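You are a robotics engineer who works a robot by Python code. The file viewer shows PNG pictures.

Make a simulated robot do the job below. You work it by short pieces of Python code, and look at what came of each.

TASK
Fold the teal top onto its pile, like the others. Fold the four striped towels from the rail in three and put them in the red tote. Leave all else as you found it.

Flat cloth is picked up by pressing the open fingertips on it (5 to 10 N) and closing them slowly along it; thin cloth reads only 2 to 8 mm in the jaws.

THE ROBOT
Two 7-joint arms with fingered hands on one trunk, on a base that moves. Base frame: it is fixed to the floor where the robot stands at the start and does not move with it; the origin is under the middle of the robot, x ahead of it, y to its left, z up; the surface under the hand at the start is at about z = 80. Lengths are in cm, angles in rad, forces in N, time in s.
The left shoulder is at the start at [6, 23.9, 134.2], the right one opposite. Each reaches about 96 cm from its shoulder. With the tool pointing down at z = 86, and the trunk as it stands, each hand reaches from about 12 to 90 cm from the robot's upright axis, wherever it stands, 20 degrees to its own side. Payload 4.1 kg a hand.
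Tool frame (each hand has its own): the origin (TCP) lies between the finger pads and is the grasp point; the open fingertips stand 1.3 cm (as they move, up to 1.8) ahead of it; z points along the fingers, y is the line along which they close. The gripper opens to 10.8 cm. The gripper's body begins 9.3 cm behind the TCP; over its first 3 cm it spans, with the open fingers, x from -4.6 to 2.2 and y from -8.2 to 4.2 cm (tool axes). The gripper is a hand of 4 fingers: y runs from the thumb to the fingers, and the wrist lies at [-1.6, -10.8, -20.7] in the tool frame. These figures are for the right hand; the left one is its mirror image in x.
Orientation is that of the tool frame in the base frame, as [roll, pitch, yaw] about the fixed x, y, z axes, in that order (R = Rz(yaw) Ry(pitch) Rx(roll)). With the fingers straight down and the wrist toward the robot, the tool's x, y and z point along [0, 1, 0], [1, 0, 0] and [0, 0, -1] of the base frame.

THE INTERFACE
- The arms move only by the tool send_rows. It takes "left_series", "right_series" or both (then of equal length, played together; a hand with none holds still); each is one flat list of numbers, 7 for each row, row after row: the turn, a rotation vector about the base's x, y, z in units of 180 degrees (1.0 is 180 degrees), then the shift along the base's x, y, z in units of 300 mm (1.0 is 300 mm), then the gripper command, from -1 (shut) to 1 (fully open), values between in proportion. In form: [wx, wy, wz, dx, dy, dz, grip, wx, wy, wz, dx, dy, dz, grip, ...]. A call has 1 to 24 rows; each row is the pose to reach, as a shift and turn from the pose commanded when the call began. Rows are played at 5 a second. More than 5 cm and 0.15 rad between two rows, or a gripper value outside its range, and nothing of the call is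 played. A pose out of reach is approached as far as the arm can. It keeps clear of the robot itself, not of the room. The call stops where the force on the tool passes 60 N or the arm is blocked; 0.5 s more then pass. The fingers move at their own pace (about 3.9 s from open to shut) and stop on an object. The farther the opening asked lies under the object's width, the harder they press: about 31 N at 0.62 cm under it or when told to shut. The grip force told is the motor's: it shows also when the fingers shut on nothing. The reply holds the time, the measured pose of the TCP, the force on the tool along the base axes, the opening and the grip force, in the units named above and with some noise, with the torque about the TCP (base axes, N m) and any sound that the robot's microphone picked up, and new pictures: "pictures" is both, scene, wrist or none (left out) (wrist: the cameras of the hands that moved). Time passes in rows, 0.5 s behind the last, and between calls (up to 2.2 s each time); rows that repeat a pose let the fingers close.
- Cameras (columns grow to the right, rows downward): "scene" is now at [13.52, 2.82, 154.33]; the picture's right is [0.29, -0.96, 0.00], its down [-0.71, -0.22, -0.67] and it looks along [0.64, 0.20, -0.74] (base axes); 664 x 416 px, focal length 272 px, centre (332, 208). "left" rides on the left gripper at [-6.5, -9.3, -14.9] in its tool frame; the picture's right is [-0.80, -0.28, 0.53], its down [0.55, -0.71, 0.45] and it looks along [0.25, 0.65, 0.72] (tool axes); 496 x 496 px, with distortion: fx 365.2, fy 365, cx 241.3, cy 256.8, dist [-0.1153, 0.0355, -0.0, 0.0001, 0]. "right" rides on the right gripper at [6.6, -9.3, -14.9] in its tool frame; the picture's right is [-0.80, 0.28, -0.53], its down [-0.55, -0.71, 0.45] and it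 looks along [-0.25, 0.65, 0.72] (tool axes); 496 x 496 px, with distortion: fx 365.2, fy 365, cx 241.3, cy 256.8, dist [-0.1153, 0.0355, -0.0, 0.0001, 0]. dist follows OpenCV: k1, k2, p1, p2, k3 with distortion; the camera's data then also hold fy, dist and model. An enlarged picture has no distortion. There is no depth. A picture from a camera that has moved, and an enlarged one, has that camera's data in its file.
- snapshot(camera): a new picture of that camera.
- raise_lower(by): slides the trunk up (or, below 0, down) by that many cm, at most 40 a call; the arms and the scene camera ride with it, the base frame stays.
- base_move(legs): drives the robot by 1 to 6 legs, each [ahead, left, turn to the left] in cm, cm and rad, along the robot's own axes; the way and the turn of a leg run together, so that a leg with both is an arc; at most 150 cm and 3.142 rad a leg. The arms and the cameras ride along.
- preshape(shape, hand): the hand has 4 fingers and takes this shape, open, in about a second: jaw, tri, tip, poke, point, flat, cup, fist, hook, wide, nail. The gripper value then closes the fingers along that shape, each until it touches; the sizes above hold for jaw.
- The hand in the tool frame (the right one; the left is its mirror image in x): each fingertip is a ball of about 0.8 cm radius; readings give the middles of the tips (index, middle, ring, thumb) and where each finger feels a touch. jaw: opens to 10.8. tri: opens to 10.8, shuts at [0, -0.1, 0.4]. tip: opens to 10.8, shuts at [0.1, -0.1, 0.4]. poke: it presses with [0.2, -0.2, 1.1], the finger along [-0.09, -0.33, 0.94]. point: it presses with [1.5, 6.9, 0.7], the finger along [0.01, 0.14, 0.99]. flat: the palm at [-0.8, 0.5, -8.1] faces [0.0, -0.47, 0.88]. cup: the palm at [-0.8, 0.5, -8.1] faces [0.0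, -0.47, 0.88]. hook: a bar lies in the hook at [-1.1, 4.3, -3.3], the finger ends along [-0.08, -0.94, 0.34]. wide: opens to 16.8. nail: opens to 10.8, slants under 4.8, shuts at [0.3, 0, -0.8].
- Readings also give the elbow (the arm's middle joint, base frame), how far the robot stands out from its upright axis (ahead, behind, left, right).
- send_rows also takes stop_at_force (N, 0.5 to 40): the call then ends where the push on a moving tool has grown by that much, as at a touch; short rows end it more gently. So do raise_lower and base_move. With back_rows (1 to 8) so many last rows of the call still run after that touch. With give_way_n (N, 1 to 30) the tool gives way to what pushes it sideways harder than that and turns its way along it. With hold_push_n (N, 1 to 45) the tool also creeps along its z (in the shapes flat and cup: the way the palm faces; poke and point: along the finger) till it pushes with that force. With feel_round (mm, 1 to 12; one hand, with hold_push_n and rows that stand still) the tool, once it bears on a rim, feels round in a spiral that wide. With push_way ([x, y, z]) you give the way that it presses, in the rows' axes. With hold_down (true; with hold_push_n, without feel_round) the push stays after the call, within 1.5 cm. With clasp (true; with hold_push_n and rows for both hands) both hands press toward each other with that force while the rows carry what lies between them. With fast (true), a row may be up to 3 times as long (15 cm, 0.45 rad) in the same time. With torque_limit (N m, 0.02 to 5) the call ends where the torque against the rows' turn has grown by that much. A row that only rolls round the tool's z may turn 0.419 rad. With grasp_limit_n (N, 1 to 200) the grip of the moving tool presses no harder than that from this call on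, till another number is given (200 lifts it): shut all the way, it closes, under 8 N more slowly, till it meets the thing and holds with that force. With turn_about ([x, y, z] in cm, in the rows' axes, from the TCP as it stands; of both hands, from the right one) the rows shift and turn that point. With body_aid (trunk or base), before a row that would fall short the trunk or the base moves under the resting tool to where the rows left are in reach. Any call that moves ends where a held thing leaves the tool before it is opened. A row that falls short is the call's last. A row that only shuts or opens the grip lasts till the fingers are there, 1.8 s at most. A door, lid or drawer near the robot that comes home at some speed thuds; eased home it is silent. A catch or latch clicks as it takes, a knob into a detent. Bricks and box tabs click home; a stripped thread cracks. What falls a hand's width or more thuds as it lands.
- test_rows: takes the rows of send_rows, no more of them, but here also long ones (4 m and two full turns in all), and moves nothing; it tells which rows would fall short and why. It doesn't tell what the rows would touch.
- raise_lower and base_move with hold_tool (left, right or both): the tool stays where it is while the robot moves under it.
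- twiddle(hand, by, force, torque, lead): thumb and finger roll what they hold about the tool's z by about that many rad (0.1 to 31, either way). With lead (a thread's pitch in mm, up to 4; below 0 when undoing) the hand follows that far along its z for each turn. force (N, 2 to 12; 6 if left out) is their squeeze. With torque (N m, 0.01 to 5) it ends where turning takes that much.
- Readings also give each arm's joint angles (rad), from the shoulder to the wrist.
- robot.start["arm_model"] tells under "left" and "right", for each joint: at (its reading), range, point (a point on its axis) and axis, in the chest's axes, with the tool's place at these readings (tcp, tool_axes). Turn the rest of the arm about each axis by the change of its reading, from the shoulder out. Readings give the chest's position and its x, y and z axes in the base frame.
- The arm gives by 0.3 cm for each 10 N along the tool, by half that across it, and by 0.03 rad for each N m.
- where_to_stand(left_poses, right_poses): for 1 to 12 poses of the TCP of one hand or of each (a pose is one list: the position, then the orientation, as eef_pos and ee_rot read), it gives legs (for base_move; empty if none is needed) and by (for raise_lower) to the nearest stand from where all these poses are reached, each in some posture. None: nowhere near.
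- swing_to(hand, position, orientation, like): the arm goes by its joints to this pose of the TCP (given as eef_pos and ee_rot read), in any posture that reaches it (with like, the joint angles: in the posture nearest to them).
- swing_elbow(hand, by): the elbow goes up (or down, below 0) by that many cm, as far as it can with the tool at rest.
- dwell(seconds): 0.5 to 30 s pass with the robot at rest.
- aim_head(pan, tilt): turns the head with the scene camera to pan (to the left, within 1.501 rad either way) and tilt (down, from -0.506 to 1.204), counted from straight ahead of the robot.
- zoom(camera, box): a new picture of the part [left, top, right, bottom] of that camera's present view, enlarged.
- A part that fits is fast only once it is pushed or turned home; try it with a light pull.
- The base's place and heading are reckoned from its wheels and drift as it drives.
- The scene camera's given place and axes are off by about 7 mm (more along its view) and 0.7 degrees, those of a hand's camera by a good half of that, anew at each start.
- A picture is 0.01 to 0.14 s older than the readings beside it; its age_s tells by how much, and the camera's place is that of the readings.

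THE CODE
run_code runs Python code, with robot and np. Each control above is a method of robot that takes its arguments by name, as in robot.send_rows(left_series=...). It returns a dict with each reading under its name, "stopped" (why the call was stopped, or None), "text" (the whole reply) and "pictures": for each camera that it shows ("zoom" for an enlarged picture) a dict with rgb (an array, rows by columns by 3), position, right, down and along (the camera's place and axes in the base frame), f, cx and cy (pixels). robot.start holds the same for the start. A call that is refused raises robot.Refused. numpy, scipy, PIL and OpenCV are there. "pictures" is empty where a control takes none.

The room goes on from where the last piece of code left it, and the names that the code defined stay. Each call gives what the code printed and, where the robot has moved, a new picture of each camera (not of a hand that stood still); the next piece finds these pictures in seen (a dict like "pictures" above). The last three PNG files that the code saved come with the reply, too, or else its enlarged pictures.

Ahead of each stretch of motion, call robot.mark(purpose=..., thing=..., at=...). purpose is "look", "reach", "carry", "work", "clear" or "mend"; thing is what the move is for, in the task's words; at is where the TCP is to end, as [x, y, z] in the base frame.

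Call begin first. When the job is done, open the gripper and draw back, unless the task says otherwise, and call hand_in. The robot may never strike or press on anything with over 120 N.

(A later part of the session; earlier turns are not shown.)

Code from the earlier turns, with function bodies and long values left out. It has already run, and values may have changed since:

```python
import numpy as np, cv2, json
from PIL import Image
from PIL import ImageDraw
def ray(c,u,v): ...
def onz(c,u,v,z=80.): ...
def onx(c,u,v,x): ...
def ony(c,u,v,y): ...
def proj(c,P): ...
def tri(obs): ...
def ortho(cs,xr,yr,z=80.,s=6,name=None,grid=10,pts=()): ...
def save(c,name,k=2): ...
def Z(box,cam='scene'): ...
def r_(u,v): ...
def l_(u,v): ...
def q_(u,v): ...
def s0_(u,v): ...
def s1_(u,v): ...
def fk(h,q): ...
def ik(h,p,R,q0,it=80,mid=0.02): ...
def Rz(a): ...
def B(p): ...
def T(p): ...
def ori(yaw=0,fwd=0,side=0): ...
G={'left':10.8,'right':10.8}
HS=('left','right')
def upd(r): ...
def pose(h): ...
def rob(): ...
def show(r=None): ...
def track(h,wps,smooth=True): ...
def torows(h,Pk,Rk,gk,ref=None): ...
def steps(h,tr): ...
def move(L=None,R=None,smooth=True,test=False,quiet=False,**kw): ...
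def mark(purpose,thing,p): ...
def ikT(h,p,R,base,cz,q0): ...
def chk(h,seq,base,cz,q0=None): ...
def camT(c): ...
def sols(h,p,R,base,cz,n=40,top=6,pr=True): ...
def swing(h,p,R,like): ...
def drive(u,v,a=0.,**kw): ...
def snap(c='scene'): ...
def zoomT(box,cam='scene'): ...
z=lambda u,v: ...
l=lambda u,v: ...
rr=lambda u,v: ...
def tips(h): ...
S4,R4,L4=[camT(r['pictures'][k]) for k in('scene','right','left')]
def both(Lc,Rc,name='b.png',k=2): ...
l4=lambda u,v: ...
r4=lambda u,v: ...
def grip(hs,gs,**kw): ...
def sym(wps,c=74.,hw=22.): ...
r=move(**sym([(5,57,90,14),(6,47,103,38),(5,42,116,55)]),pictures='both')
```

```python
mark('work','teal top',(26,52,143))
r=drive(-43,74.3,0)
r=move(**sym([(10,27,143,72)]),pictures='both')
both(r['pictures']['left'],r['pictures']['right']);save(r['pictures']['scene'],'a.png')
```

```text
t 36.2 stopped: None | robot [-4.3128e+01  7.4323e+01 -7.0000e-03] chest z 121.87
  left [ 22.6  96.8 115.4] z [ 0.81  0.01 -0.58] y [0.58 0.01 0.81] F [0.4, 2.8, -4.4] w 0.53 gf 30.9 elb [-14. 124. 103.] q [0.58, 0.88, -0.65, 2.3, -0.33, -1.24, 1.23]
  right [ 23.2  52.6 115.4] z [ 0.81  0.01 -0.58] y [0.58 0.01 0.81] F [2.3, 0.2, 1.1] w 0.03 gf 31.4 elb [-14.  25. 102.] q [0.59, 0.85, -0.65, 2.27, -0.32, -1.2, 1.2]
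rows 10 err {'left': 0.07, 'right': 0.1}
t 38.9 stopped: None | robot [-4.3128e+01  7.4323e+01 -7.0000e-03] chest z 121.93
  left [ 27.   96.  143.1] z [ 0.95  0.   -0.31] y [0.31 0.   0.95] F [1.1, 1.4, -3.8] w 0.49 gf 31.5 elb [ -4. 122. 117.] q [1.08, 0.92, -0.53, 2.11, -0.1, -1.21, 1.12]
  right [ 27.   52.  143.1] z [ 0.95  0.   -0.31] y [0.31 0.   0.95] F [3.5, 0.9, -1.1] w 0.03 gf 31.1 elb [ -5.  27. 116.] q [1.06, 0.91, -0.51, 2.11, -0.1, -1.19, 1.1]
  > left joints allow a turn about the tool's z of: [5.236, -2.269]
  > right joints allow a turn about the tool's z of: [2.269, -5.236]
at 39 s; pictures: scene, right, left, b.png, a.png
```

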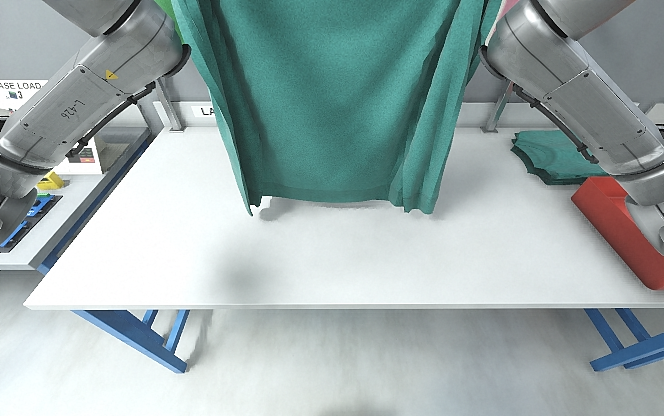

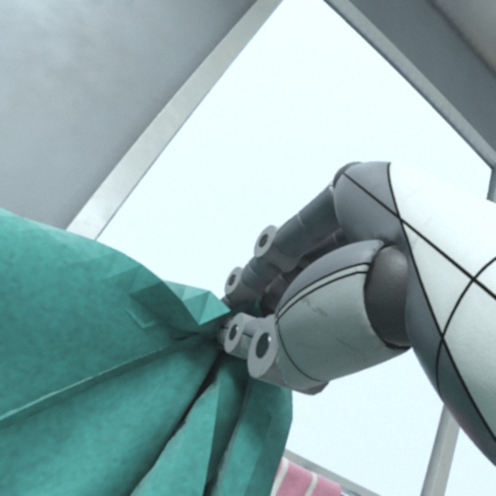

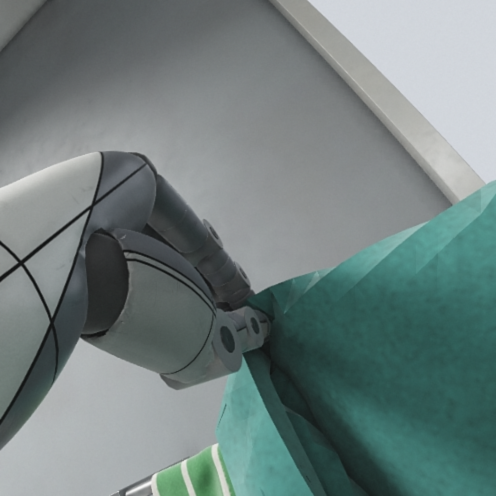

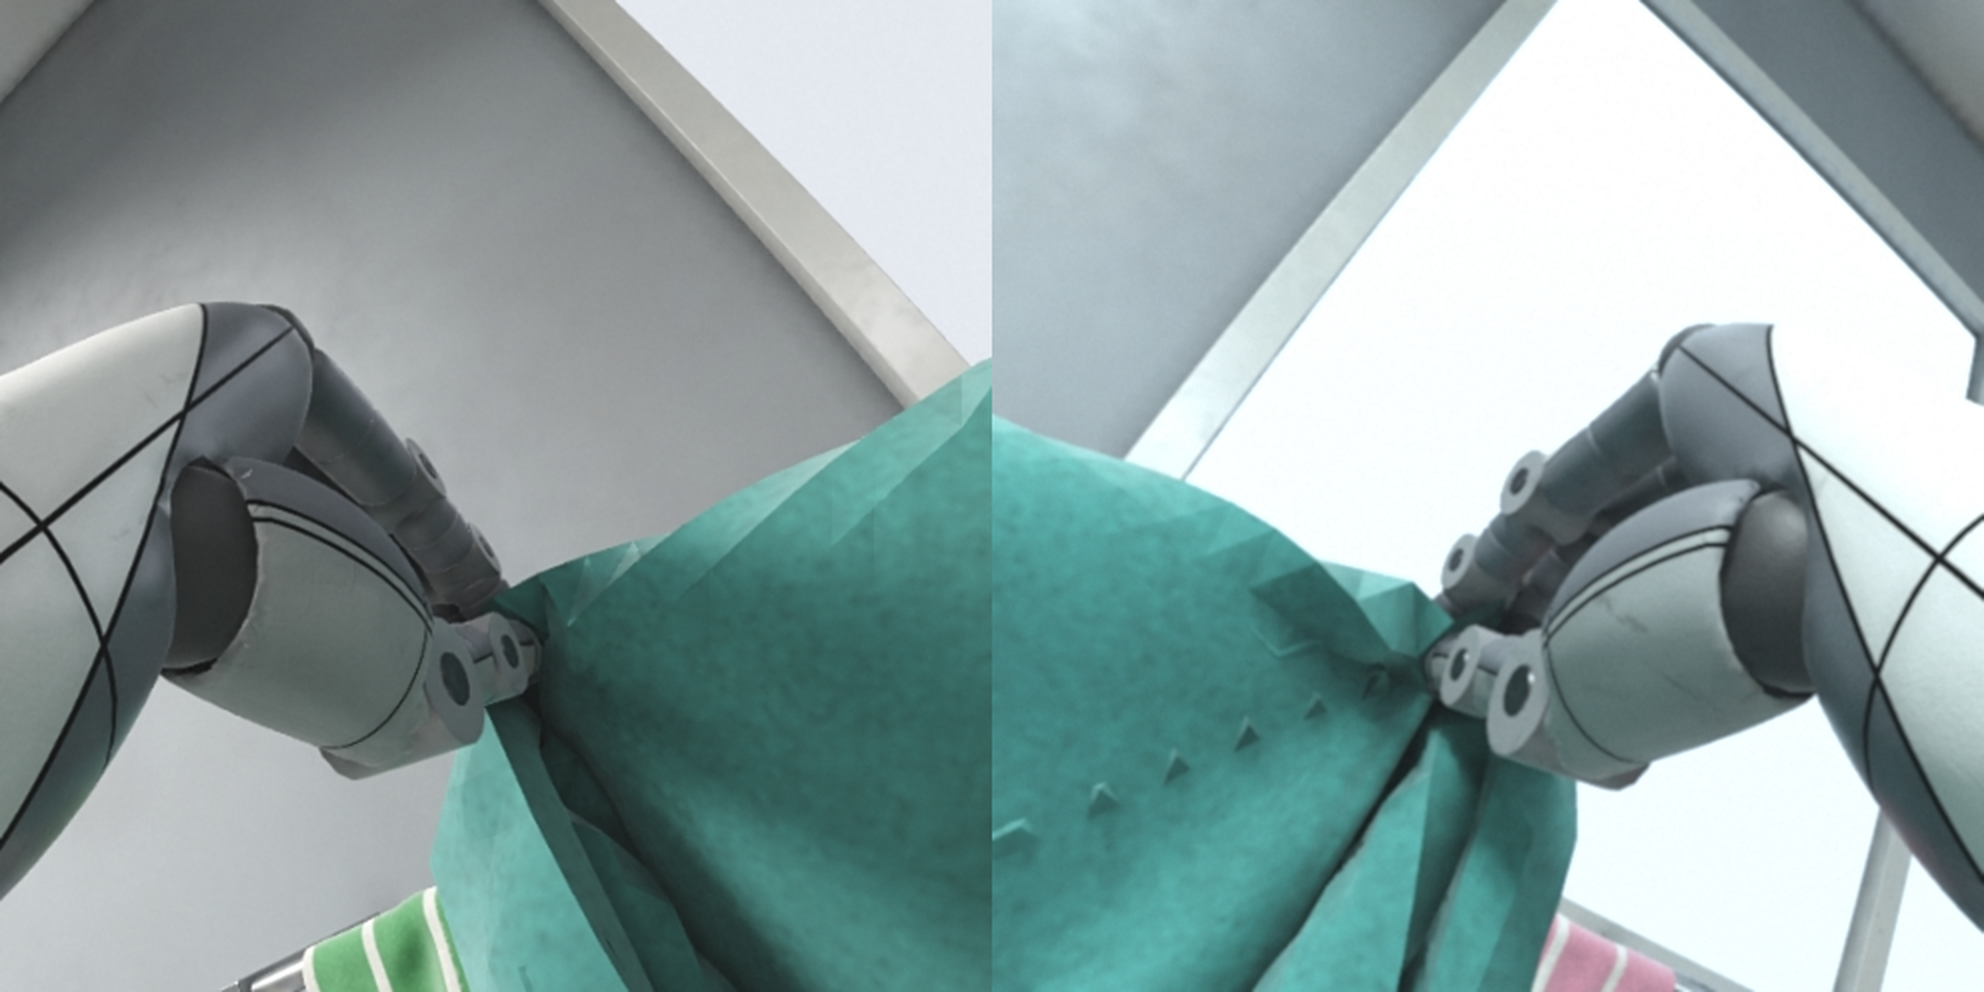

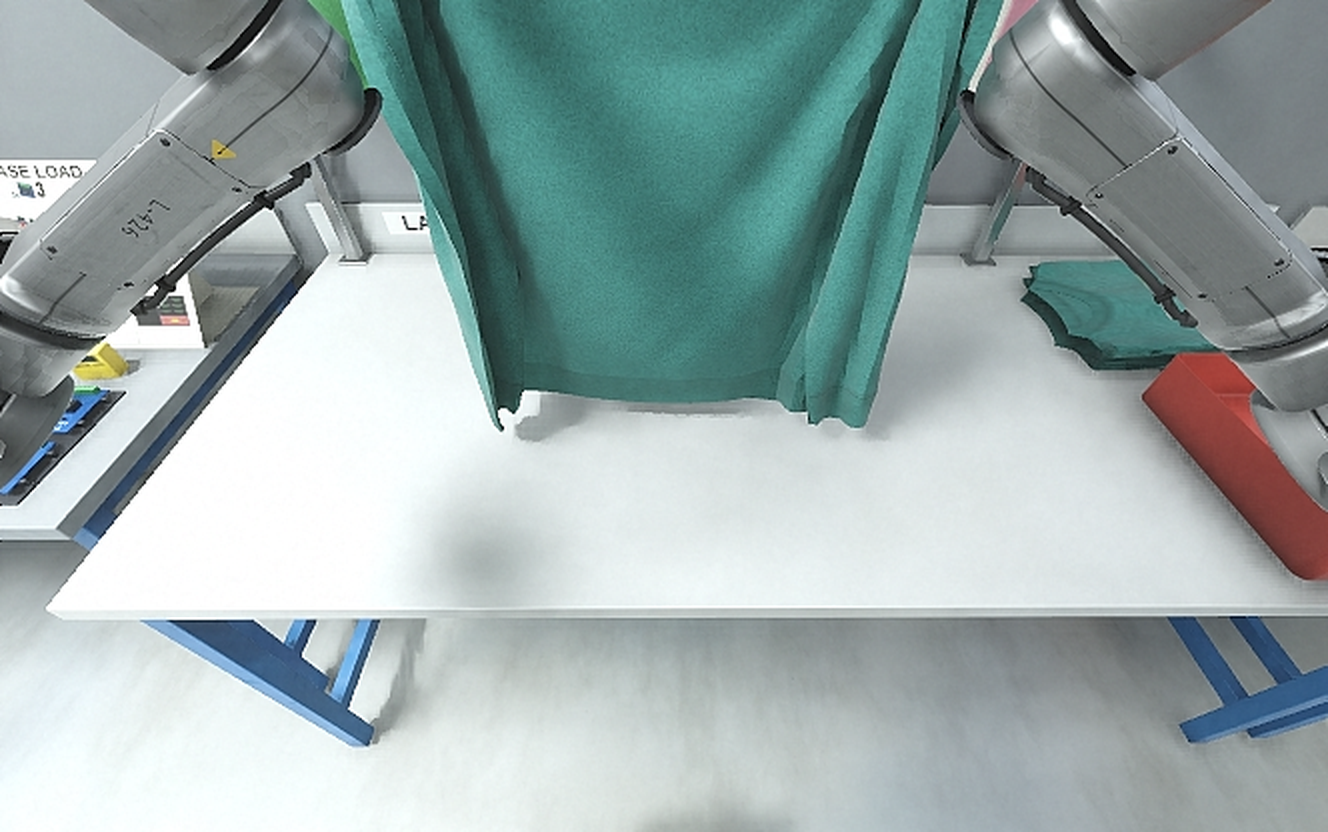

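```python
Za=zoomT([200,130,470,240]);save(Za,'a.png')
Zb=zoomT([220,165,300,225]);Zc=zoomT([375,165,455,225])
Image.fromarray(np.hstack([Zb['rgb'],Zc['rgb']])).save('b.png')
S5=snap()
for n,(u,v) in dict(hem=(660,402),cuffL=(500,430),cuffR=(860,427),shadow=(690,412),tabL=(49,608),tabR=(1100,608)).items():
    print(n,onx(S5,u/2,v/2,28).round(1),onz(S5,u/2,v/2,80).round(1))
```

```text
hem [28.  74.7 86.7] [34.8 74.7 80. ]
cuffL [28.  99.3 80.8] [28.7 99.6 80. ]
cuffR [28.  44.  81.2] [29.1 43.4 80. ]
shadow [28.  70.2 84.6] [32.5 69.9 80. ]
tabL [ 28.  218.   19.7] [1.000e-01 1.474e+02 8.000e+01]
tabR [ 28.  -29.8  17.5] [-0.4 22.3 80. ]
at 43 s; pictures: a.png, b.png
```

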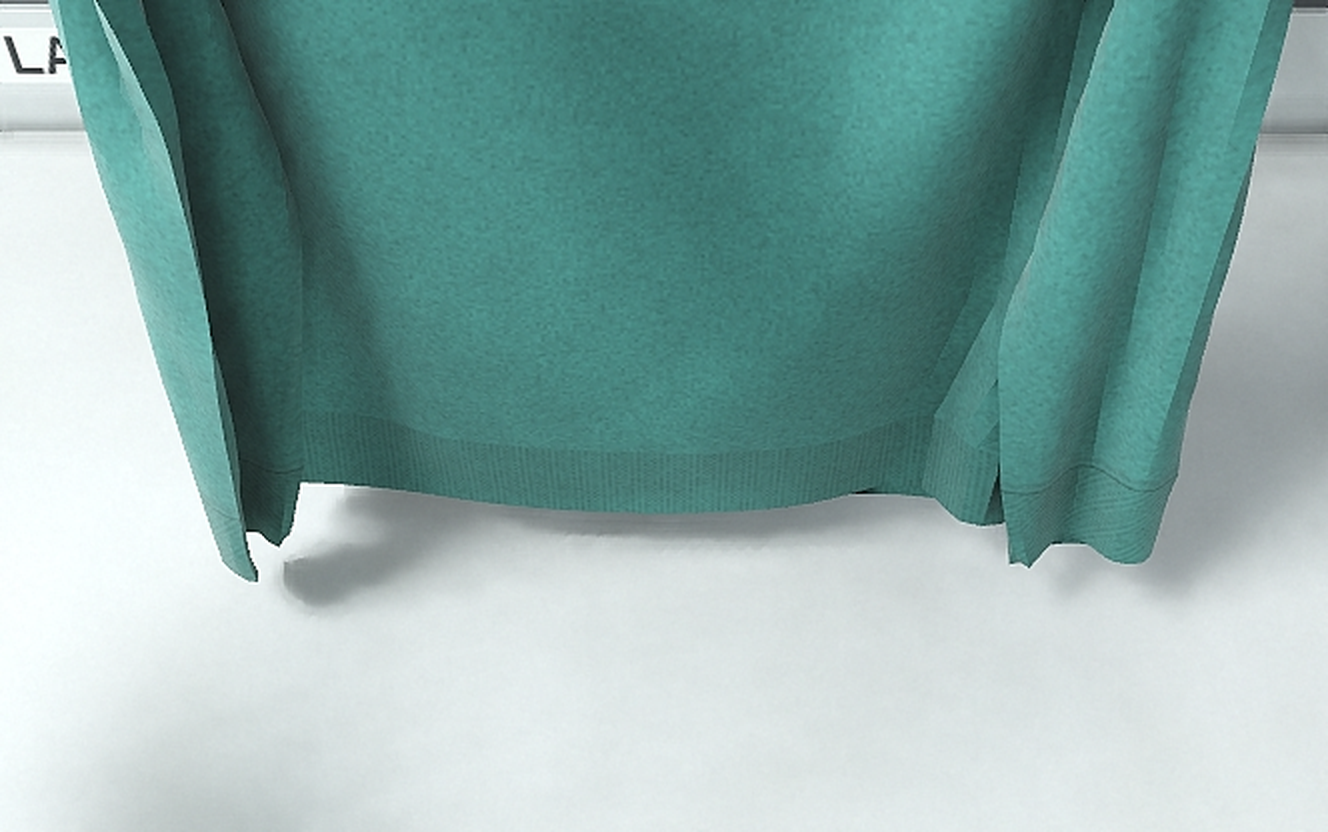

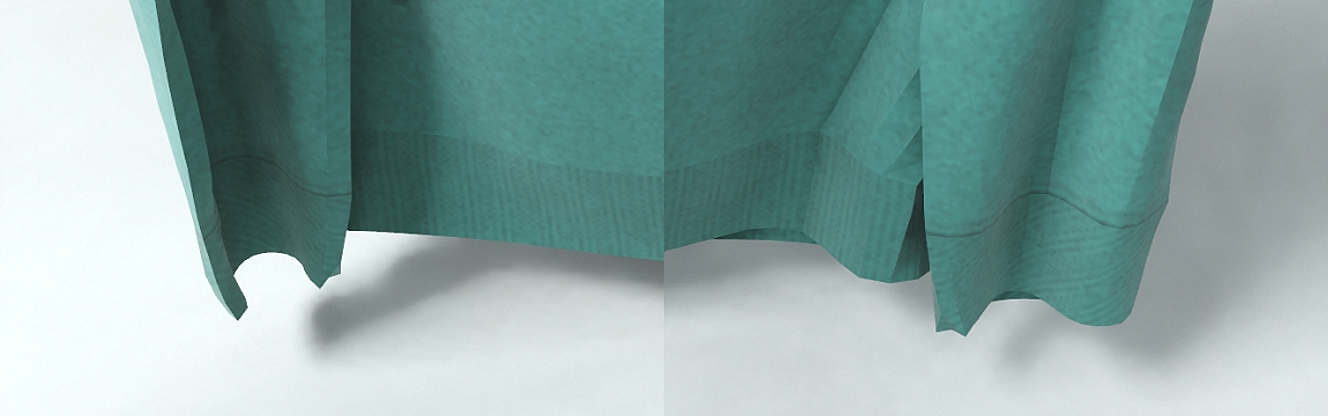

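```python
def chain(rows,p0,L=59.,n=20,damp=1.0,mu=0.5,tau=0.125,tend=1.0,keep=False):
    rows=np.array(rows,float);dt=0.002;l=L/n
    X=np.c_[np.full(n+1,p0[0]),p0[1]-l*np.arange(n+1)];V=np.zeros_like(X)
    ts=np.r_[0,0.2*np.arange(1,len(rows)+1)];W=np.vstack([p0,rows]);a=np.array(p0,float);b=a.copy();hist=[];umax=0
    w=np.ones(n+1);w[0]=0
    for k in range(int((ts[-1]+tend)/dt)):
        t=k*dt;aim=np.array([np.interp(t,ts,W[:,j]) for j in(0,1)]);a+=(aim-a)*dt/tau;b+=(a-b)*dt/tau
        V[:,1]-=981*dt;V*=(1-damp*dt-0.013*np.linalg.norm(V,axis=1)*dt)[:,None]
        P=X+V*dt;P[0]=b
        for it in range(6):
            for par in(0,1):
                i=np.arange(par,n,2);d=P[i+1]-P[i];dn=np.linalg.norm(d,axis=1)[:,None];c=(dn-l)*d/dn/(w[i]+w[i+1])[:,None]
                P[i]+=w[i][:,None]*c;P[i+1]-=w[i+1][:,None]*c
        pen=np.where((P[:,0]>0)&(P[:,1]<80.3)&(P[:,1]>78),80.3-P[:,1],0);pen[0]=0
        dx=P[:,0]-X[:,0];P[:,0]-=np.sign(dx)*np.minimum(np.abs(dx),mu*pen);P[:,1]+=pen
        V=(P-X)/dt;X=P
        hi=X[X[:,1]>115];umax=max(umax,hi[:,0].max() if len(hi) else 0)
        if k%100==0: hist.append(X.copy())
    return X,umax,hist
p0=(27,143)
cands={
 'A':[(35,143),(45,142),(53,139),(54,131),(48,121),(41,113),(34,106),(27,100),(21,95),(16,90),(12,86),(9,83)],
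 'B':[(23,143),(18,143),(16,143),(24,143),(36,142),(47,139),(51,131),(48,121),(41,113),(34,106),(27,100),(21,95),(16,90),(12,86),(9,83)],
 'C':[(35,143),(45,143),(52,142),(53,137),(52,127),(47,117),(40,109),(32,102),(25,96),(18,91),(13,86),(9,83)],
 'D':[(23,143),(18,143),(16,143),(24,143),(36,143),(47,141),(51,136),(50,126),(45,116),(38,108),(30,101),(23,95),(17,90),(12,86),(9,83)]}
im=Image.new('RGB',(1500,1200),'white');d=ImageDraw.Draw(im)
for i,(k,rows) in enumerate(cands.items()):
    for j,damp in enumerate((0.2,1.2,3)):
        X,um,H=chain(rows,p0,damp=damp,tend=0.6);print(k,damp,'hem',X[-1].round(1),'far',X[:,0].max().round(1),'umax above 115',round(um,1))
        f=lambda Q:[(j*500+40+q[0]*4.2,i*300+290-(q[1]-78)*4.2) for q in Q]
        for m,Q in enumerate(H): d.line(f(Q),fill=(int(255*m/len(H)),0,255-int(255*m/len(H))))
        d.line(f([(57,140),(57,116)]),fill='green',width=3);d.line(f([(0,80),(80,80)]),fill='black')
im.save('a.png')
```

```text
A 0.2 hem [44.1 80.3] far 55.9 umax above 115 53.9
A 1.2 hem [38.2 80.3] far 53.0 umax above 115 53.0
A 3 hem [32.4 80.3] far 50.0 umax above 115 51.8
B 0.2 hem [38.2 80.3] far 53.0 umax above 115 50.7
B 1.2 hem [32.3 80.3] far 50.0 umax above 115 49.7
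B 3 hem [26.4 80.3] far 47.1 umax above 115 48.2
C 0.2 hem [50.1 80.3] far 58.9 umax above 115 55.0
C 1.2 hem [44.1 80.3] far 55.9 umax above 115 53.9
C 3 hem [38.2 80.3] far 50.0 umax above 115 52.5
D 0.2 hem [44.1 80.3] far 55.9 umax above 115 52.6
D 1.2 hem [38.2 80.3] far 53.0 umax above 115 51.2
D 3 hem [32.3 80.3] far 50.0 umax above 115 49.5
at 43 s; pictures: a.png
```

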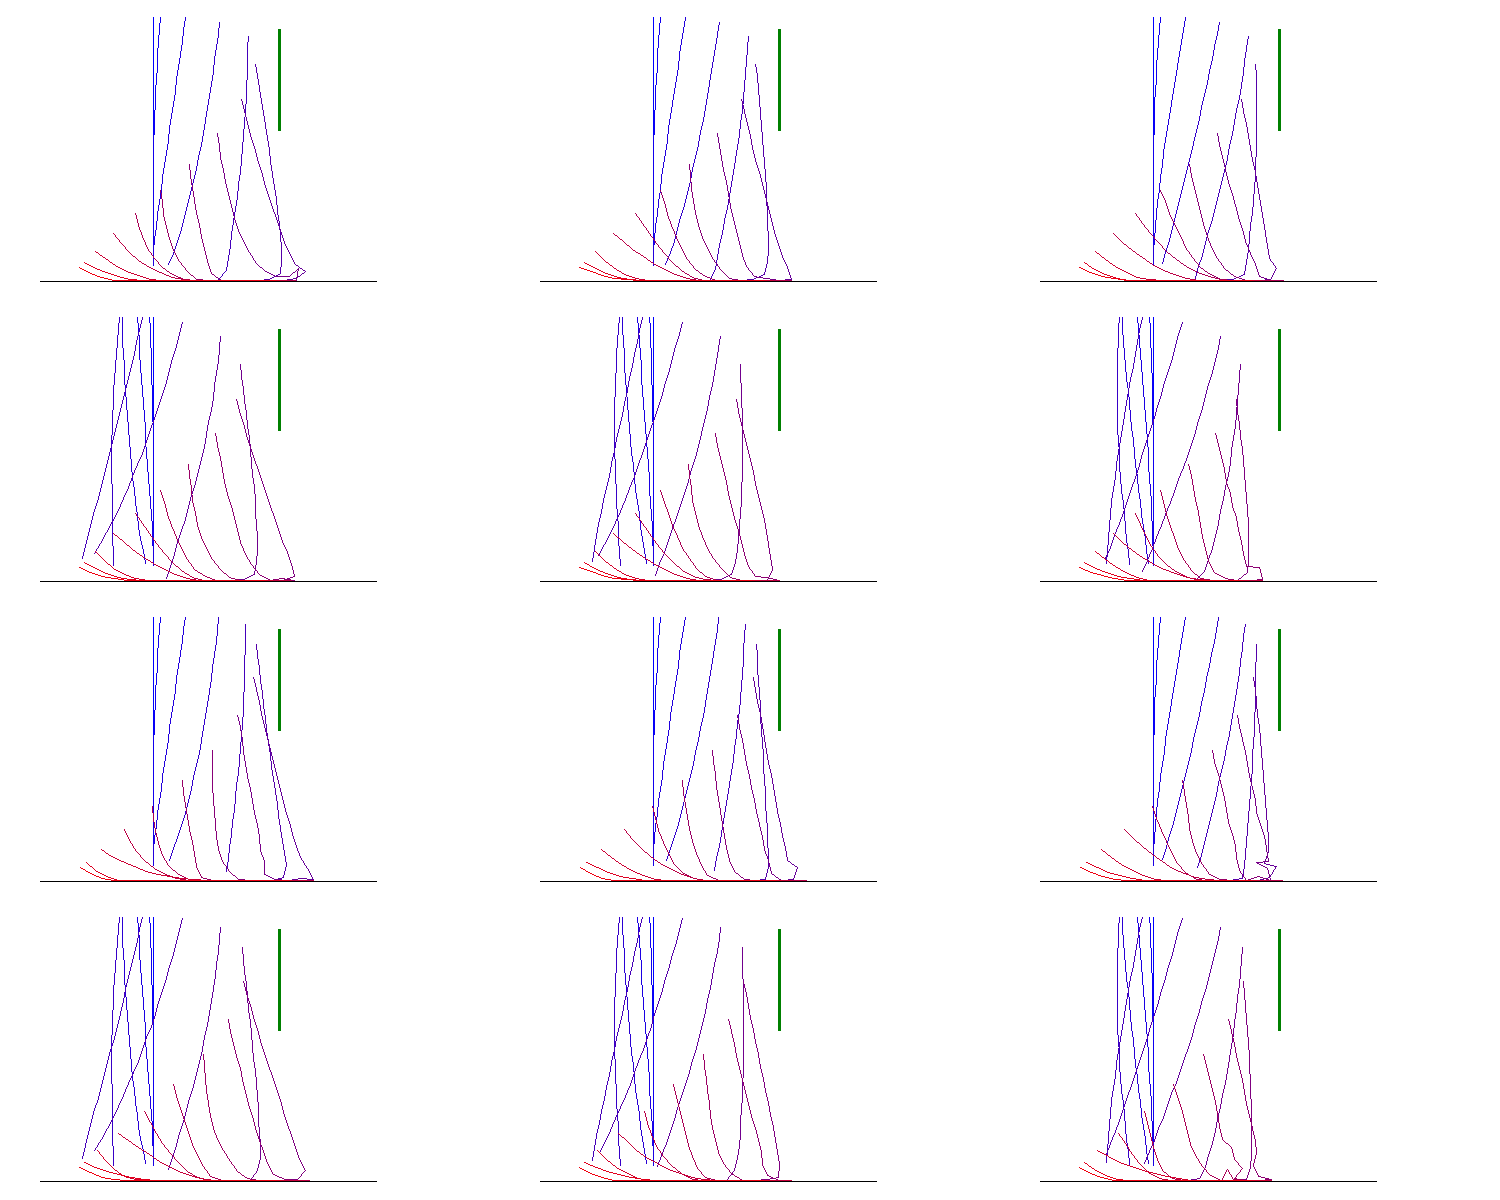

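```python
mark('work','teal top',(38,52.5,143))
kw=sym([(12,38,143,65,21.7,70)])
r=move(**kw,test=True)
if 'short' not in r['text'] or 'no row' in r['text'].lower() :
    r=move(**kw,pictures='both');save(r['pictures']['scene'],'a.png')
```

```text
N 12 every row is in reach
left fingertips at the last pose, as now bent (base frame): [[56.4, 97.6, 143.9], [57.5, 98.5, 143.5], [59.0, 99.4, 143.6], [56.2, 98.4, 142.9]]
right fingertips at the last pose, as now bent (base frame): [[59.2, 56.2, 143.6], [60.9, 55.6, 143.5], [62.6, 54.6, 143.2], [59.7, 55.3, 142.8]]
rows 12 err {'left': 0.13, 'right': 0.17}
t 46.4 stopped: None | robot [-4.3118e+01  7.4322e+01 -7.0000e-03] chest z 121.86
  left [ 38.1  95.7 142.9] z [ 0.31 -0.85 -0.42] y [ 0.14 -0.4   0.91] F [0.1, 0.0, -4.1] w 0.14 gf 31.5 elb [ -2. 117. 134.] q [1.7, 0.98, -1.7, 0.78, 0.64, 1.14, 1.48]
  right [ 38.   52.3 142.8] z [ 0.31  0.85 -0.43] y [0.15 0.4  0.9 ] F [2.5, 0.9, -1.6] w 0.02 gf 30.7 elb [ -3.  31. 134.] q [1.71, 0.98, -1.73, 0.77, 0.65, 1.14, 1.48]
  > left joints allow a turn about the tool's z of: [0.0, -1.571]
  > right joints allow a turn about the tool's z of: [1.571, 0.0]
at 46 s; pictures: scene, right, left, a.png
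```

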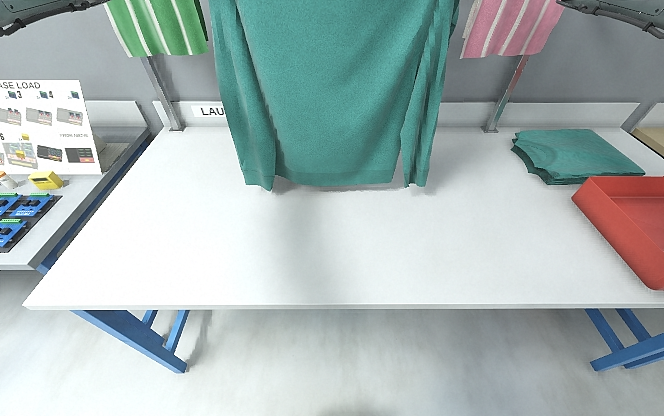

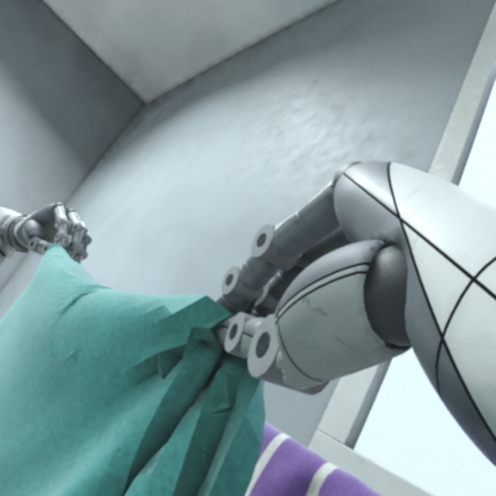

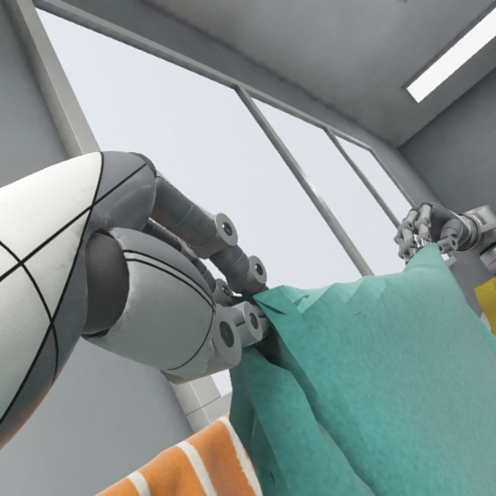

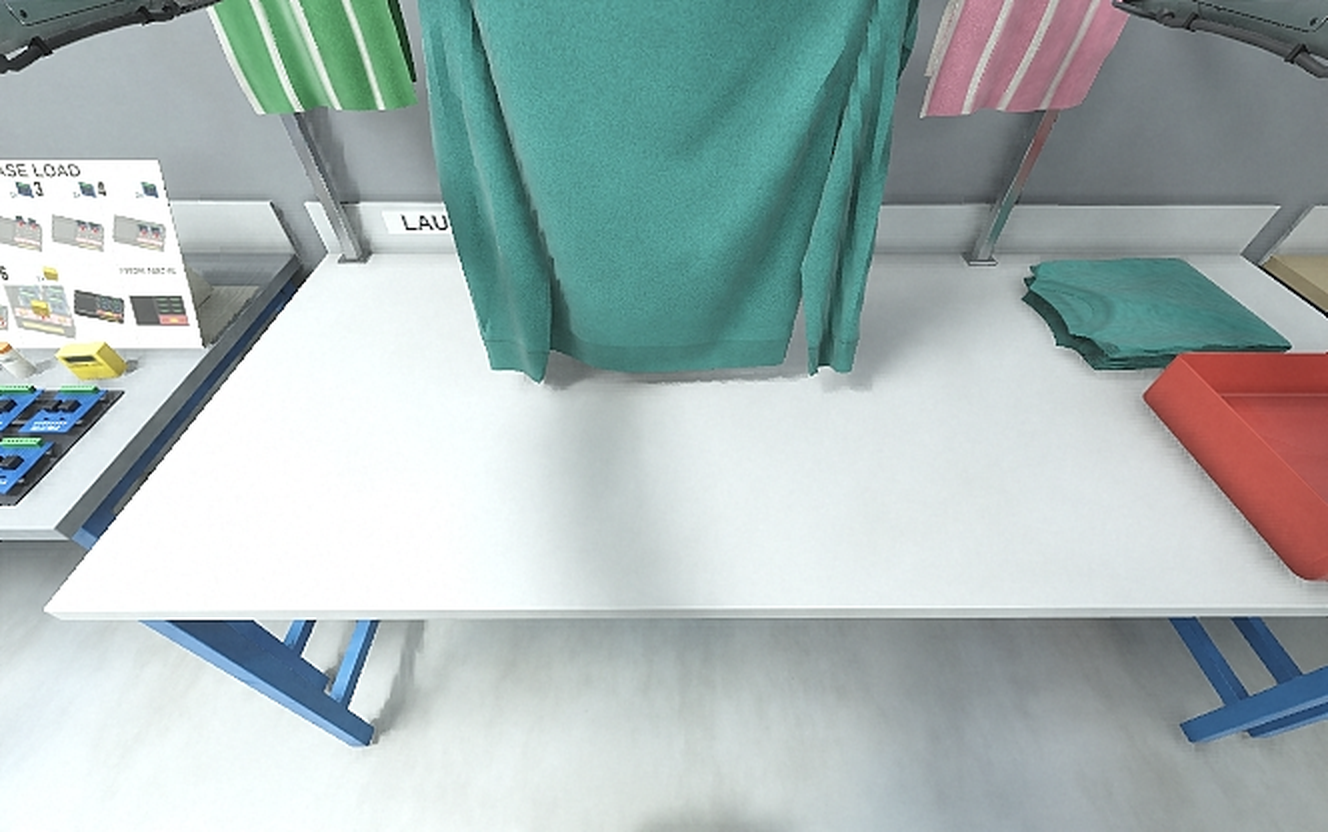

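```python
mark('work','teal top',(0,52.5,88))
q=chk('right',[((47,52.3,139),ori(70,65)),((41,52.3,132),ori(70,62)),((21,52.3,111),ori(65,50)),((0,52.3,89),ori(50,30)),((-7,52.3,83),ori(45,25))],(-33,74.3,0),122)
r=drive(-33,74.3,0)
kw=sym([(2,47,139,65,21.7,70),(3,41,132,62,21.7,70),(8,21,111,50,21.7,65),(9,0,89,30,21.9,50)])
r=move(**kw,test=True)
if 'every row' in r['text']:
    r=move(**kw,pictures='both');save(r['pictures']['scene'],'a.png')
    ortho([camT(r['pictures']['scene'])],(-15,90),(-10,165),z=80.5,s=7,name='o.png')
```

```text
right [ 47.  52. 139.] err 0.0 0.00 margin 0.80 q [1.54, 1.0, -1.44, 0.83, 0.42, 1.08, 1.49] elb [  7.  30. 130.] wr [ 41.  30. 138.]
  right [ 41.  52. 132.] err 0.0 0.00 margin 1.13 q [1.32, 1.19, -1.24, 1.27, 0.32, 0.88, 1.4] elb [  2.  22. 126.] wr [ 35.  30. 132.]
  right [ 21.  52. 111.] err 0.0 0.00 margin 0.39 q [0.53, 1.53, -0.87, 2.13, 0.37, 0.45, 0.94] elb [-16.  13. 121.] wr [ 13.  31. 116.]
  right [ 0. 52. 89.] err 0.0 0.00 margin 0.03 q [-0.5, 1.27, -0.52, 2.48, -0.1, -0.09, 0.7] elb [-36.  15. 111.] wr [-11.  36. 102.]
  right [-7. 52. 83.] err 0.0 0.00 margin 0.10 q [-0.71, 1.13, -0.56, 2.41, -0.46, -0.11, 0.83] elb [-43.  18. 109.] wr [-19.  38.  97.]
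t 48.5 stopped: None | robot [-32.853  74.834   0.   ] chest z 121.86
  left [ 48.1  96.2 142.9] z [ 0.31 -0.85 -0.42] y [ 0.14 -0.39  0.91] F [-0.4, -0.6, -3.6] w 0.14 gf 30.8 elb [  8. 117. 134.] q [1.7, 0.99, -1.7, 0.78, 0.64, 1.14, 1.48]
  right [ 48.3  52.8 142.8] z [ 0.31  0.85 -0.42] y [0.15 0.4  0.91] F [3.2, 3.0, -1.3] w 0.0 gf 30.7 elb [  8.  32. 134.] q [1.71, 0.98, -1.73, 0.77, 0.65, 1.14, 1.48]
N 22 every row is in reach
left fingertips at the last pose, as now bent (base frame): [[18.4, 94.0, 89.2], [19.6, 95.8, 89.1], [20.6, 97.2, 89.3], [18.3, 95.3, 89.1]]
right fingertips at the last pose, as now bent (base frame): [[21.7, 53.2, 89.1], [23.3, 52.2, 89.2], [24.4, 50.5, 89.2], [21.7, 52.1, 88.9]]
rows 22 err {'left': 0.19, 'right': 0.18}
t 55.4 stopped: None | robot [-32.874  74.825   0.   ] chest z 121.88
  left [-0.2 95.8 89.1] z [ 0.32 -0.39 -0.86] y [ 0.55 -0.66  0.5 ] F [0.4, 0.6, -1.2] w 0.12 gf 31.4 elb [-36. 134. 110.] q [-0.52, 1.26, -0.52, 2.51, -0.03, -0.12, 0.61]
  right [-0.1 52.1 89.1] z [ 0.32  0.38 -0.87] y [0.56 0.66 0.5 ] F [2.8, 0.7, -0.7] w 0.0 gf 31.3 elb [-37.  15. 111.] q [-0.55, 1.26, -0.47, 2.53, 0.12, -0.13, 0.48]
  > left joints allow a turn about the tool's z of: [3.316, -0.524]
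  > right joints allow a turn about the tool's z of: [0.524, -3.316]
at 55 s; pictures: scene, right, left, a.png, o.png
```

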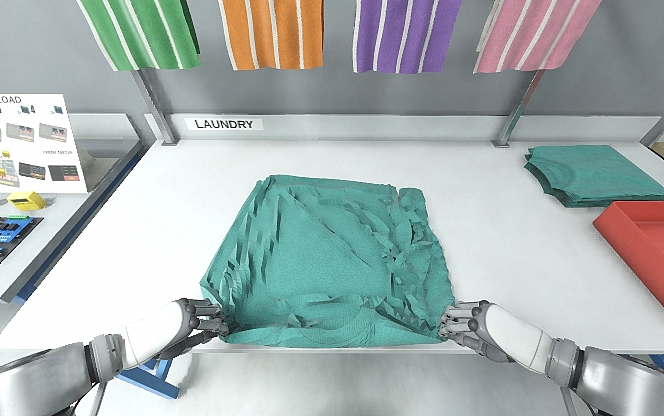

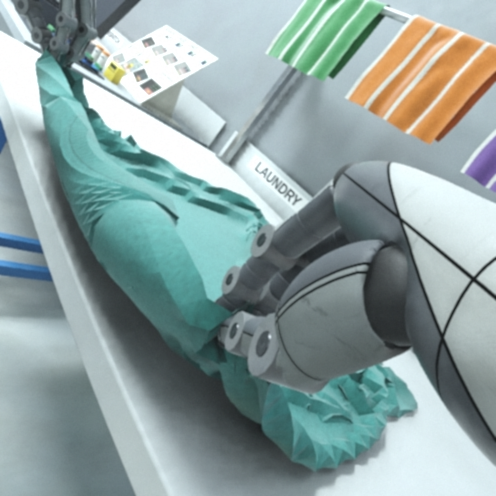

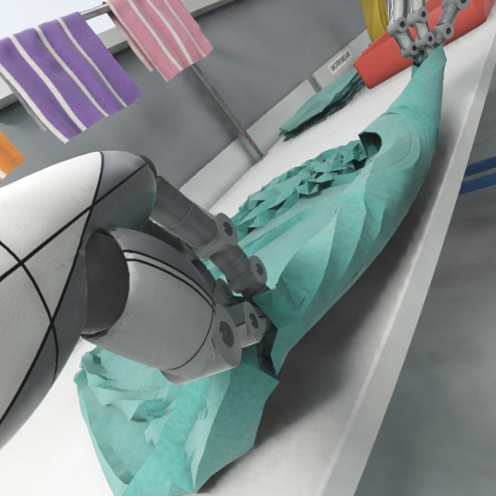

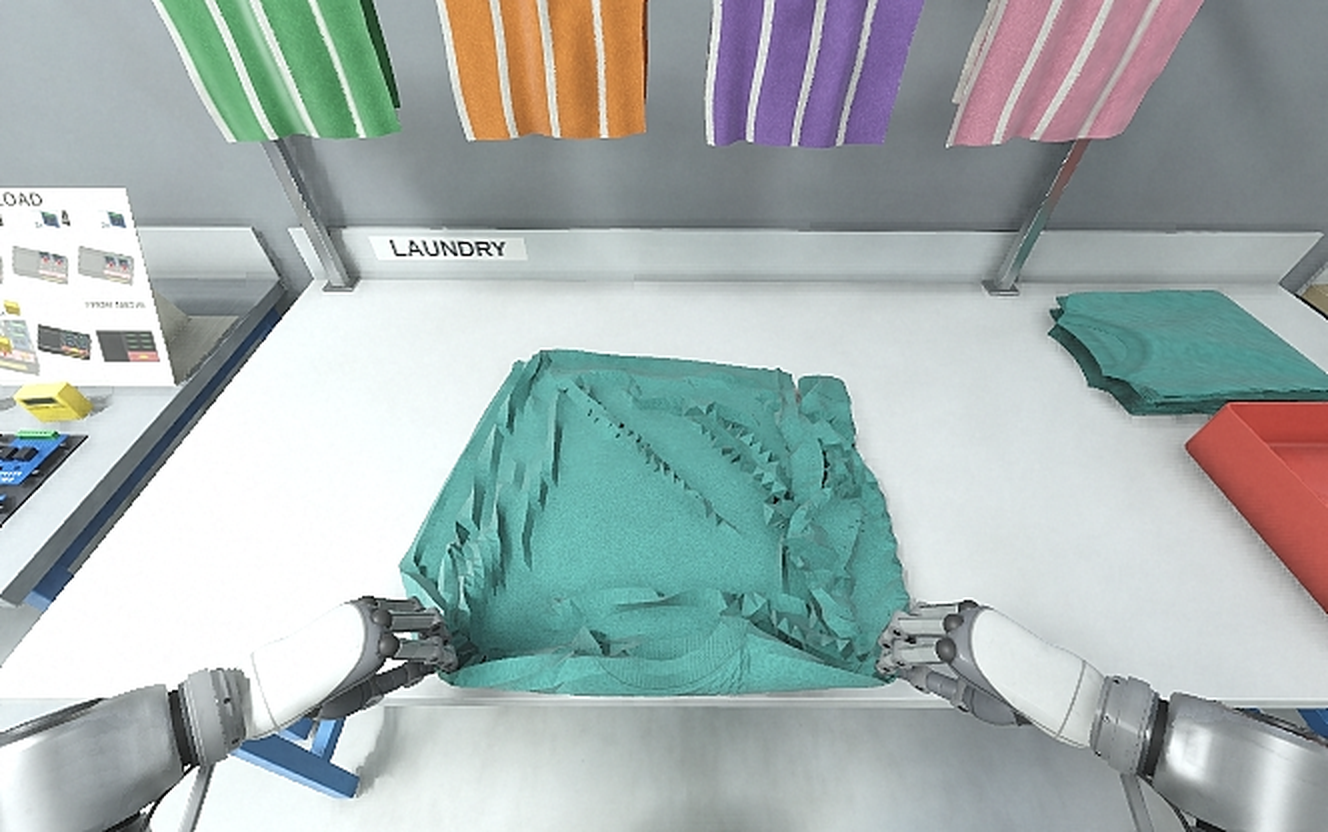

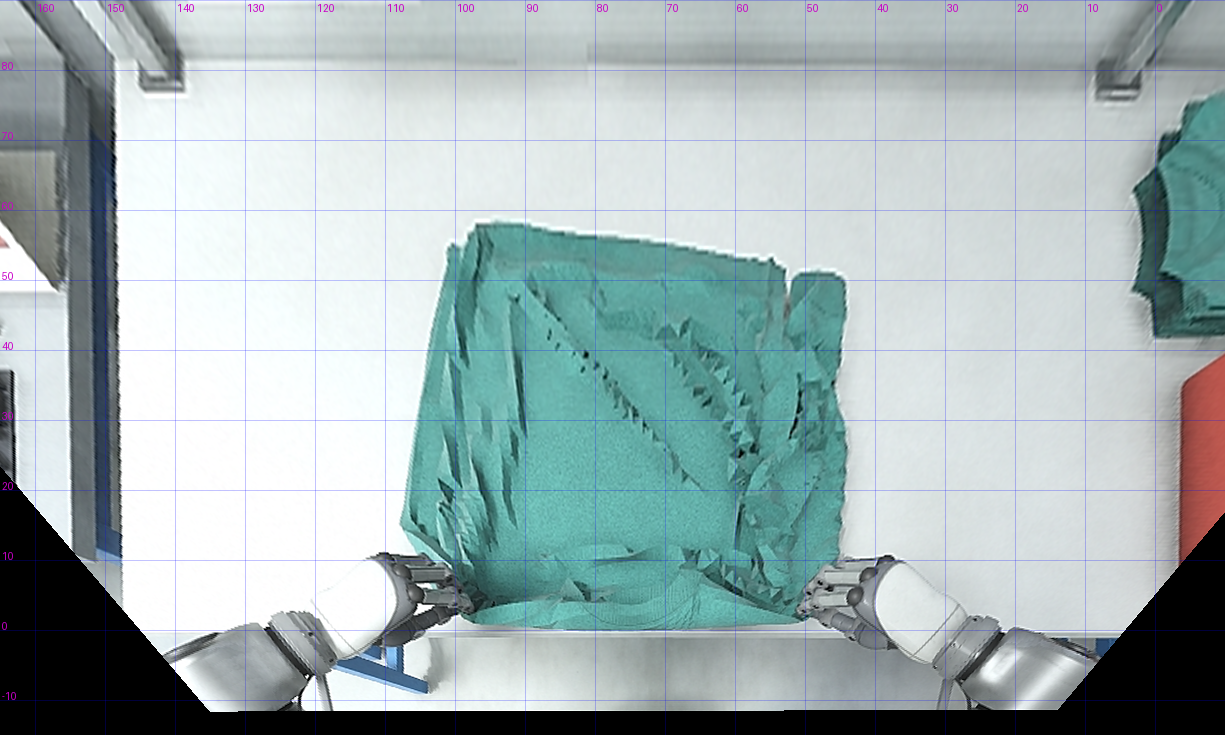

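```python
Za=zoomT([190,160,470,355]);save(Za,'a.png')
Zb=zoomT([340,170,470,345]);Zc=zoomT([190,165,320,345])
ortho([Za,Zb,Zc],(-8,65),(35,115),z=80.8,s=14,name='o.png',grid=5)
```

```text
at 58 s; pictures: a.png, o.png
```

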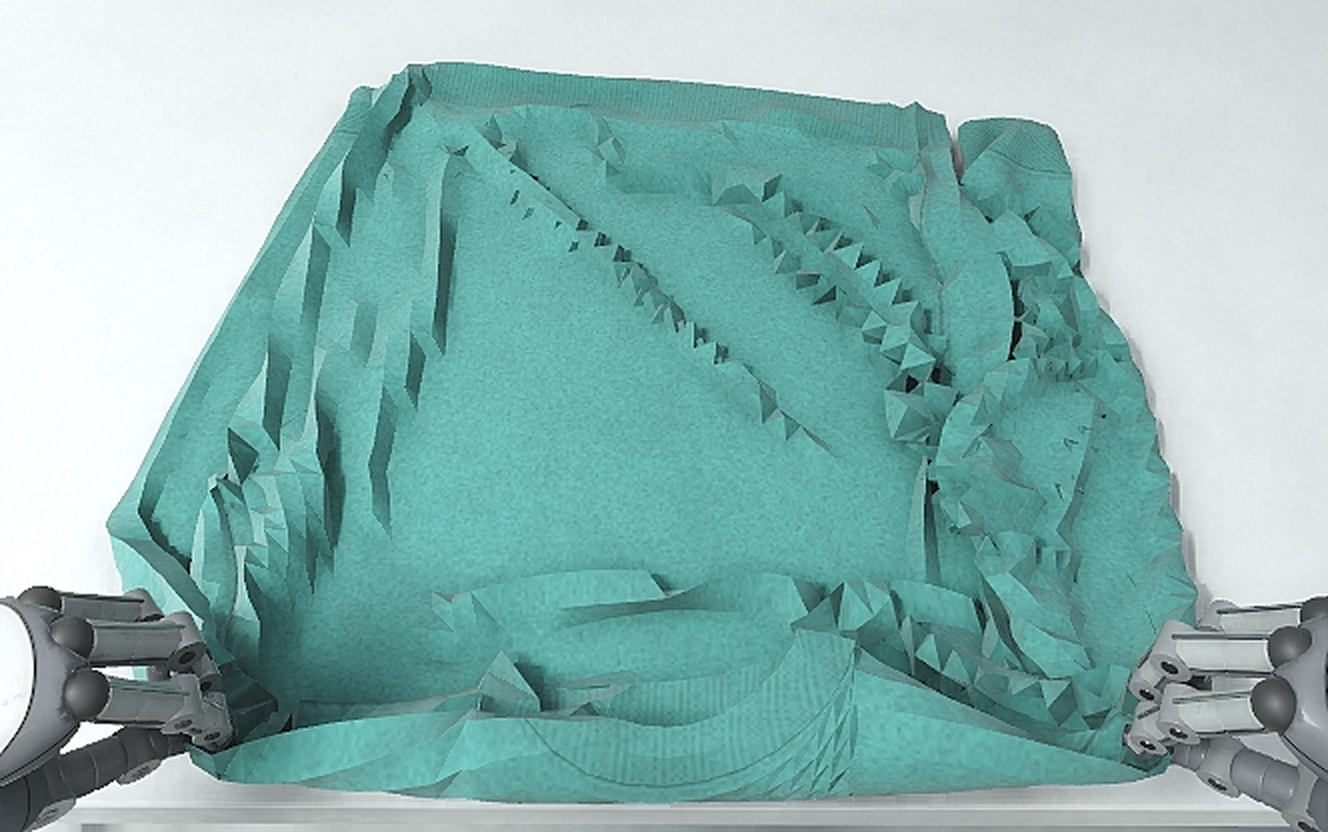

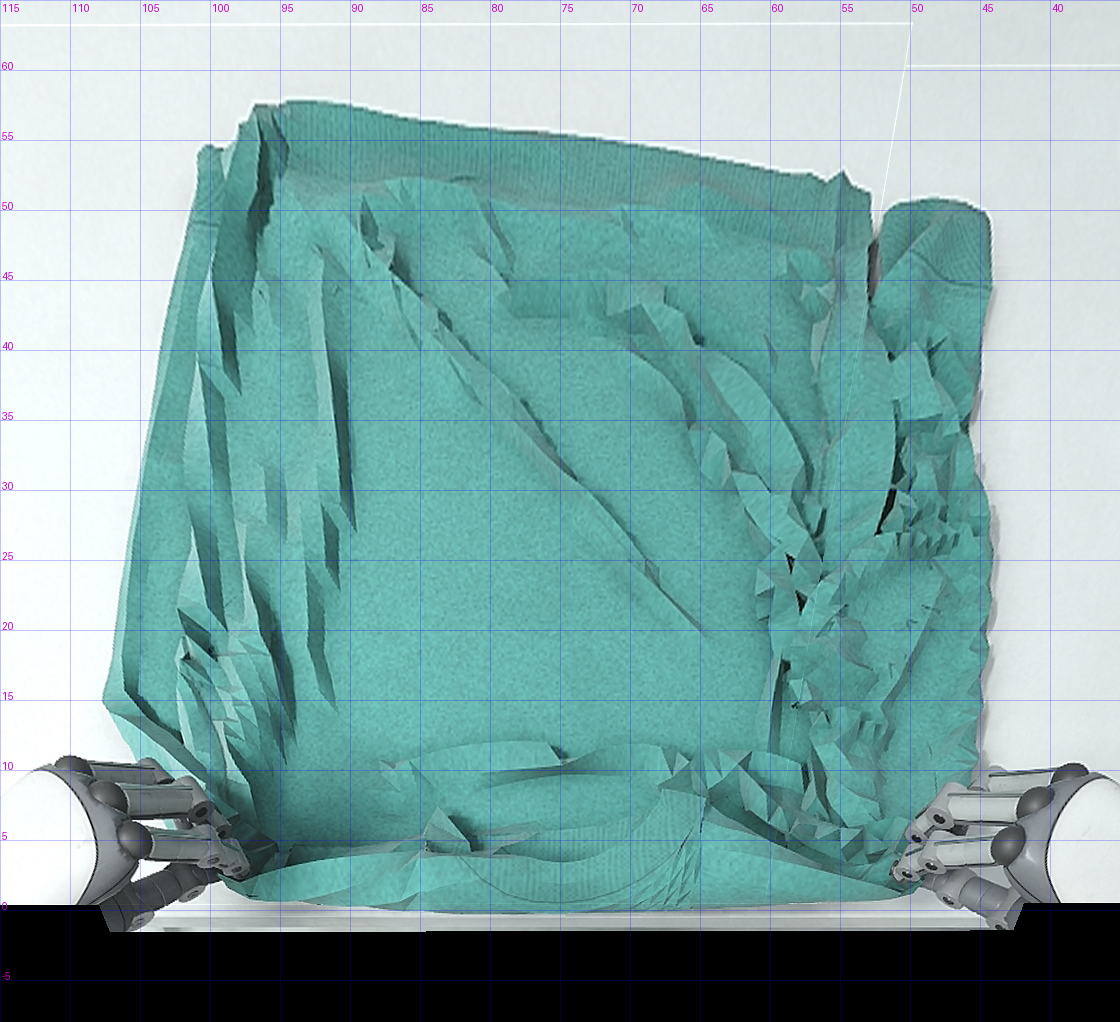

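```python
mark('work','teal top',(-7,52,78))
kw=sym([(4,-6.5,85,28,22.1,48),(5,-7,77.5,22,22.2,42)])
r=move(**kw,test=True)
if 'every row' in r['text']:
    r=move(**kw,pictures='both');save(r['pictures']['scene'],'a.png');both(r['pictures']['left'],r['pictures']['right'])
```

```text
N 9 every row is in reach
left fingertips at the last pose, as now bent (base frame): [[11.8, 93.8, 77.5], [12.7, 95.7, 77.5], [13.6, 97.3, 77.7], [11.5, 95.0, 77.6]]
right fingertips at the last pose, as now bent (base frame): [[15.1, 52.5, 77.4], [16.6, 51.3, 77.4], [17.4, 49.3, 77.6], [14.9, 51.3, 77.5]]
rows 9 err {'left': 0.06, 'right': 0.05}
t 61.6 stopped: None | robot [-32.874  74.825   0.   ] chest z 121.79
  left [-7.  96.2 77.5] z [ 0.27 -0.25 -0.93] y [ 0.69 -0.62  0.37] F [0.4, 0.0, -0.4] w 0.12 gf 31.1 elb [-45. 128. 105.] q [-0.68, 0.99, -0.62, 2.37, -0.18, -0.2, 0.47]
  right [-7.  51.8 77.5] z [ 0.28  0.25 -0.93] y [0.69 0.62 0.37] F [2.5, -0.9, -0.5] w 0.0 gf 30.9 elb [-45.  21. 105.] q [-0.7, 1.0, -0.6, 2.36, -0.17, -0.17, 0.46]
  > left joints allow a turn about the tool's z of: [4.712, -1.222]
  > right joints allow a turn about the tool's z of: [1.396, -4.712]
at 62 s; pictures: scene, right, left, a.png, b.png
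```

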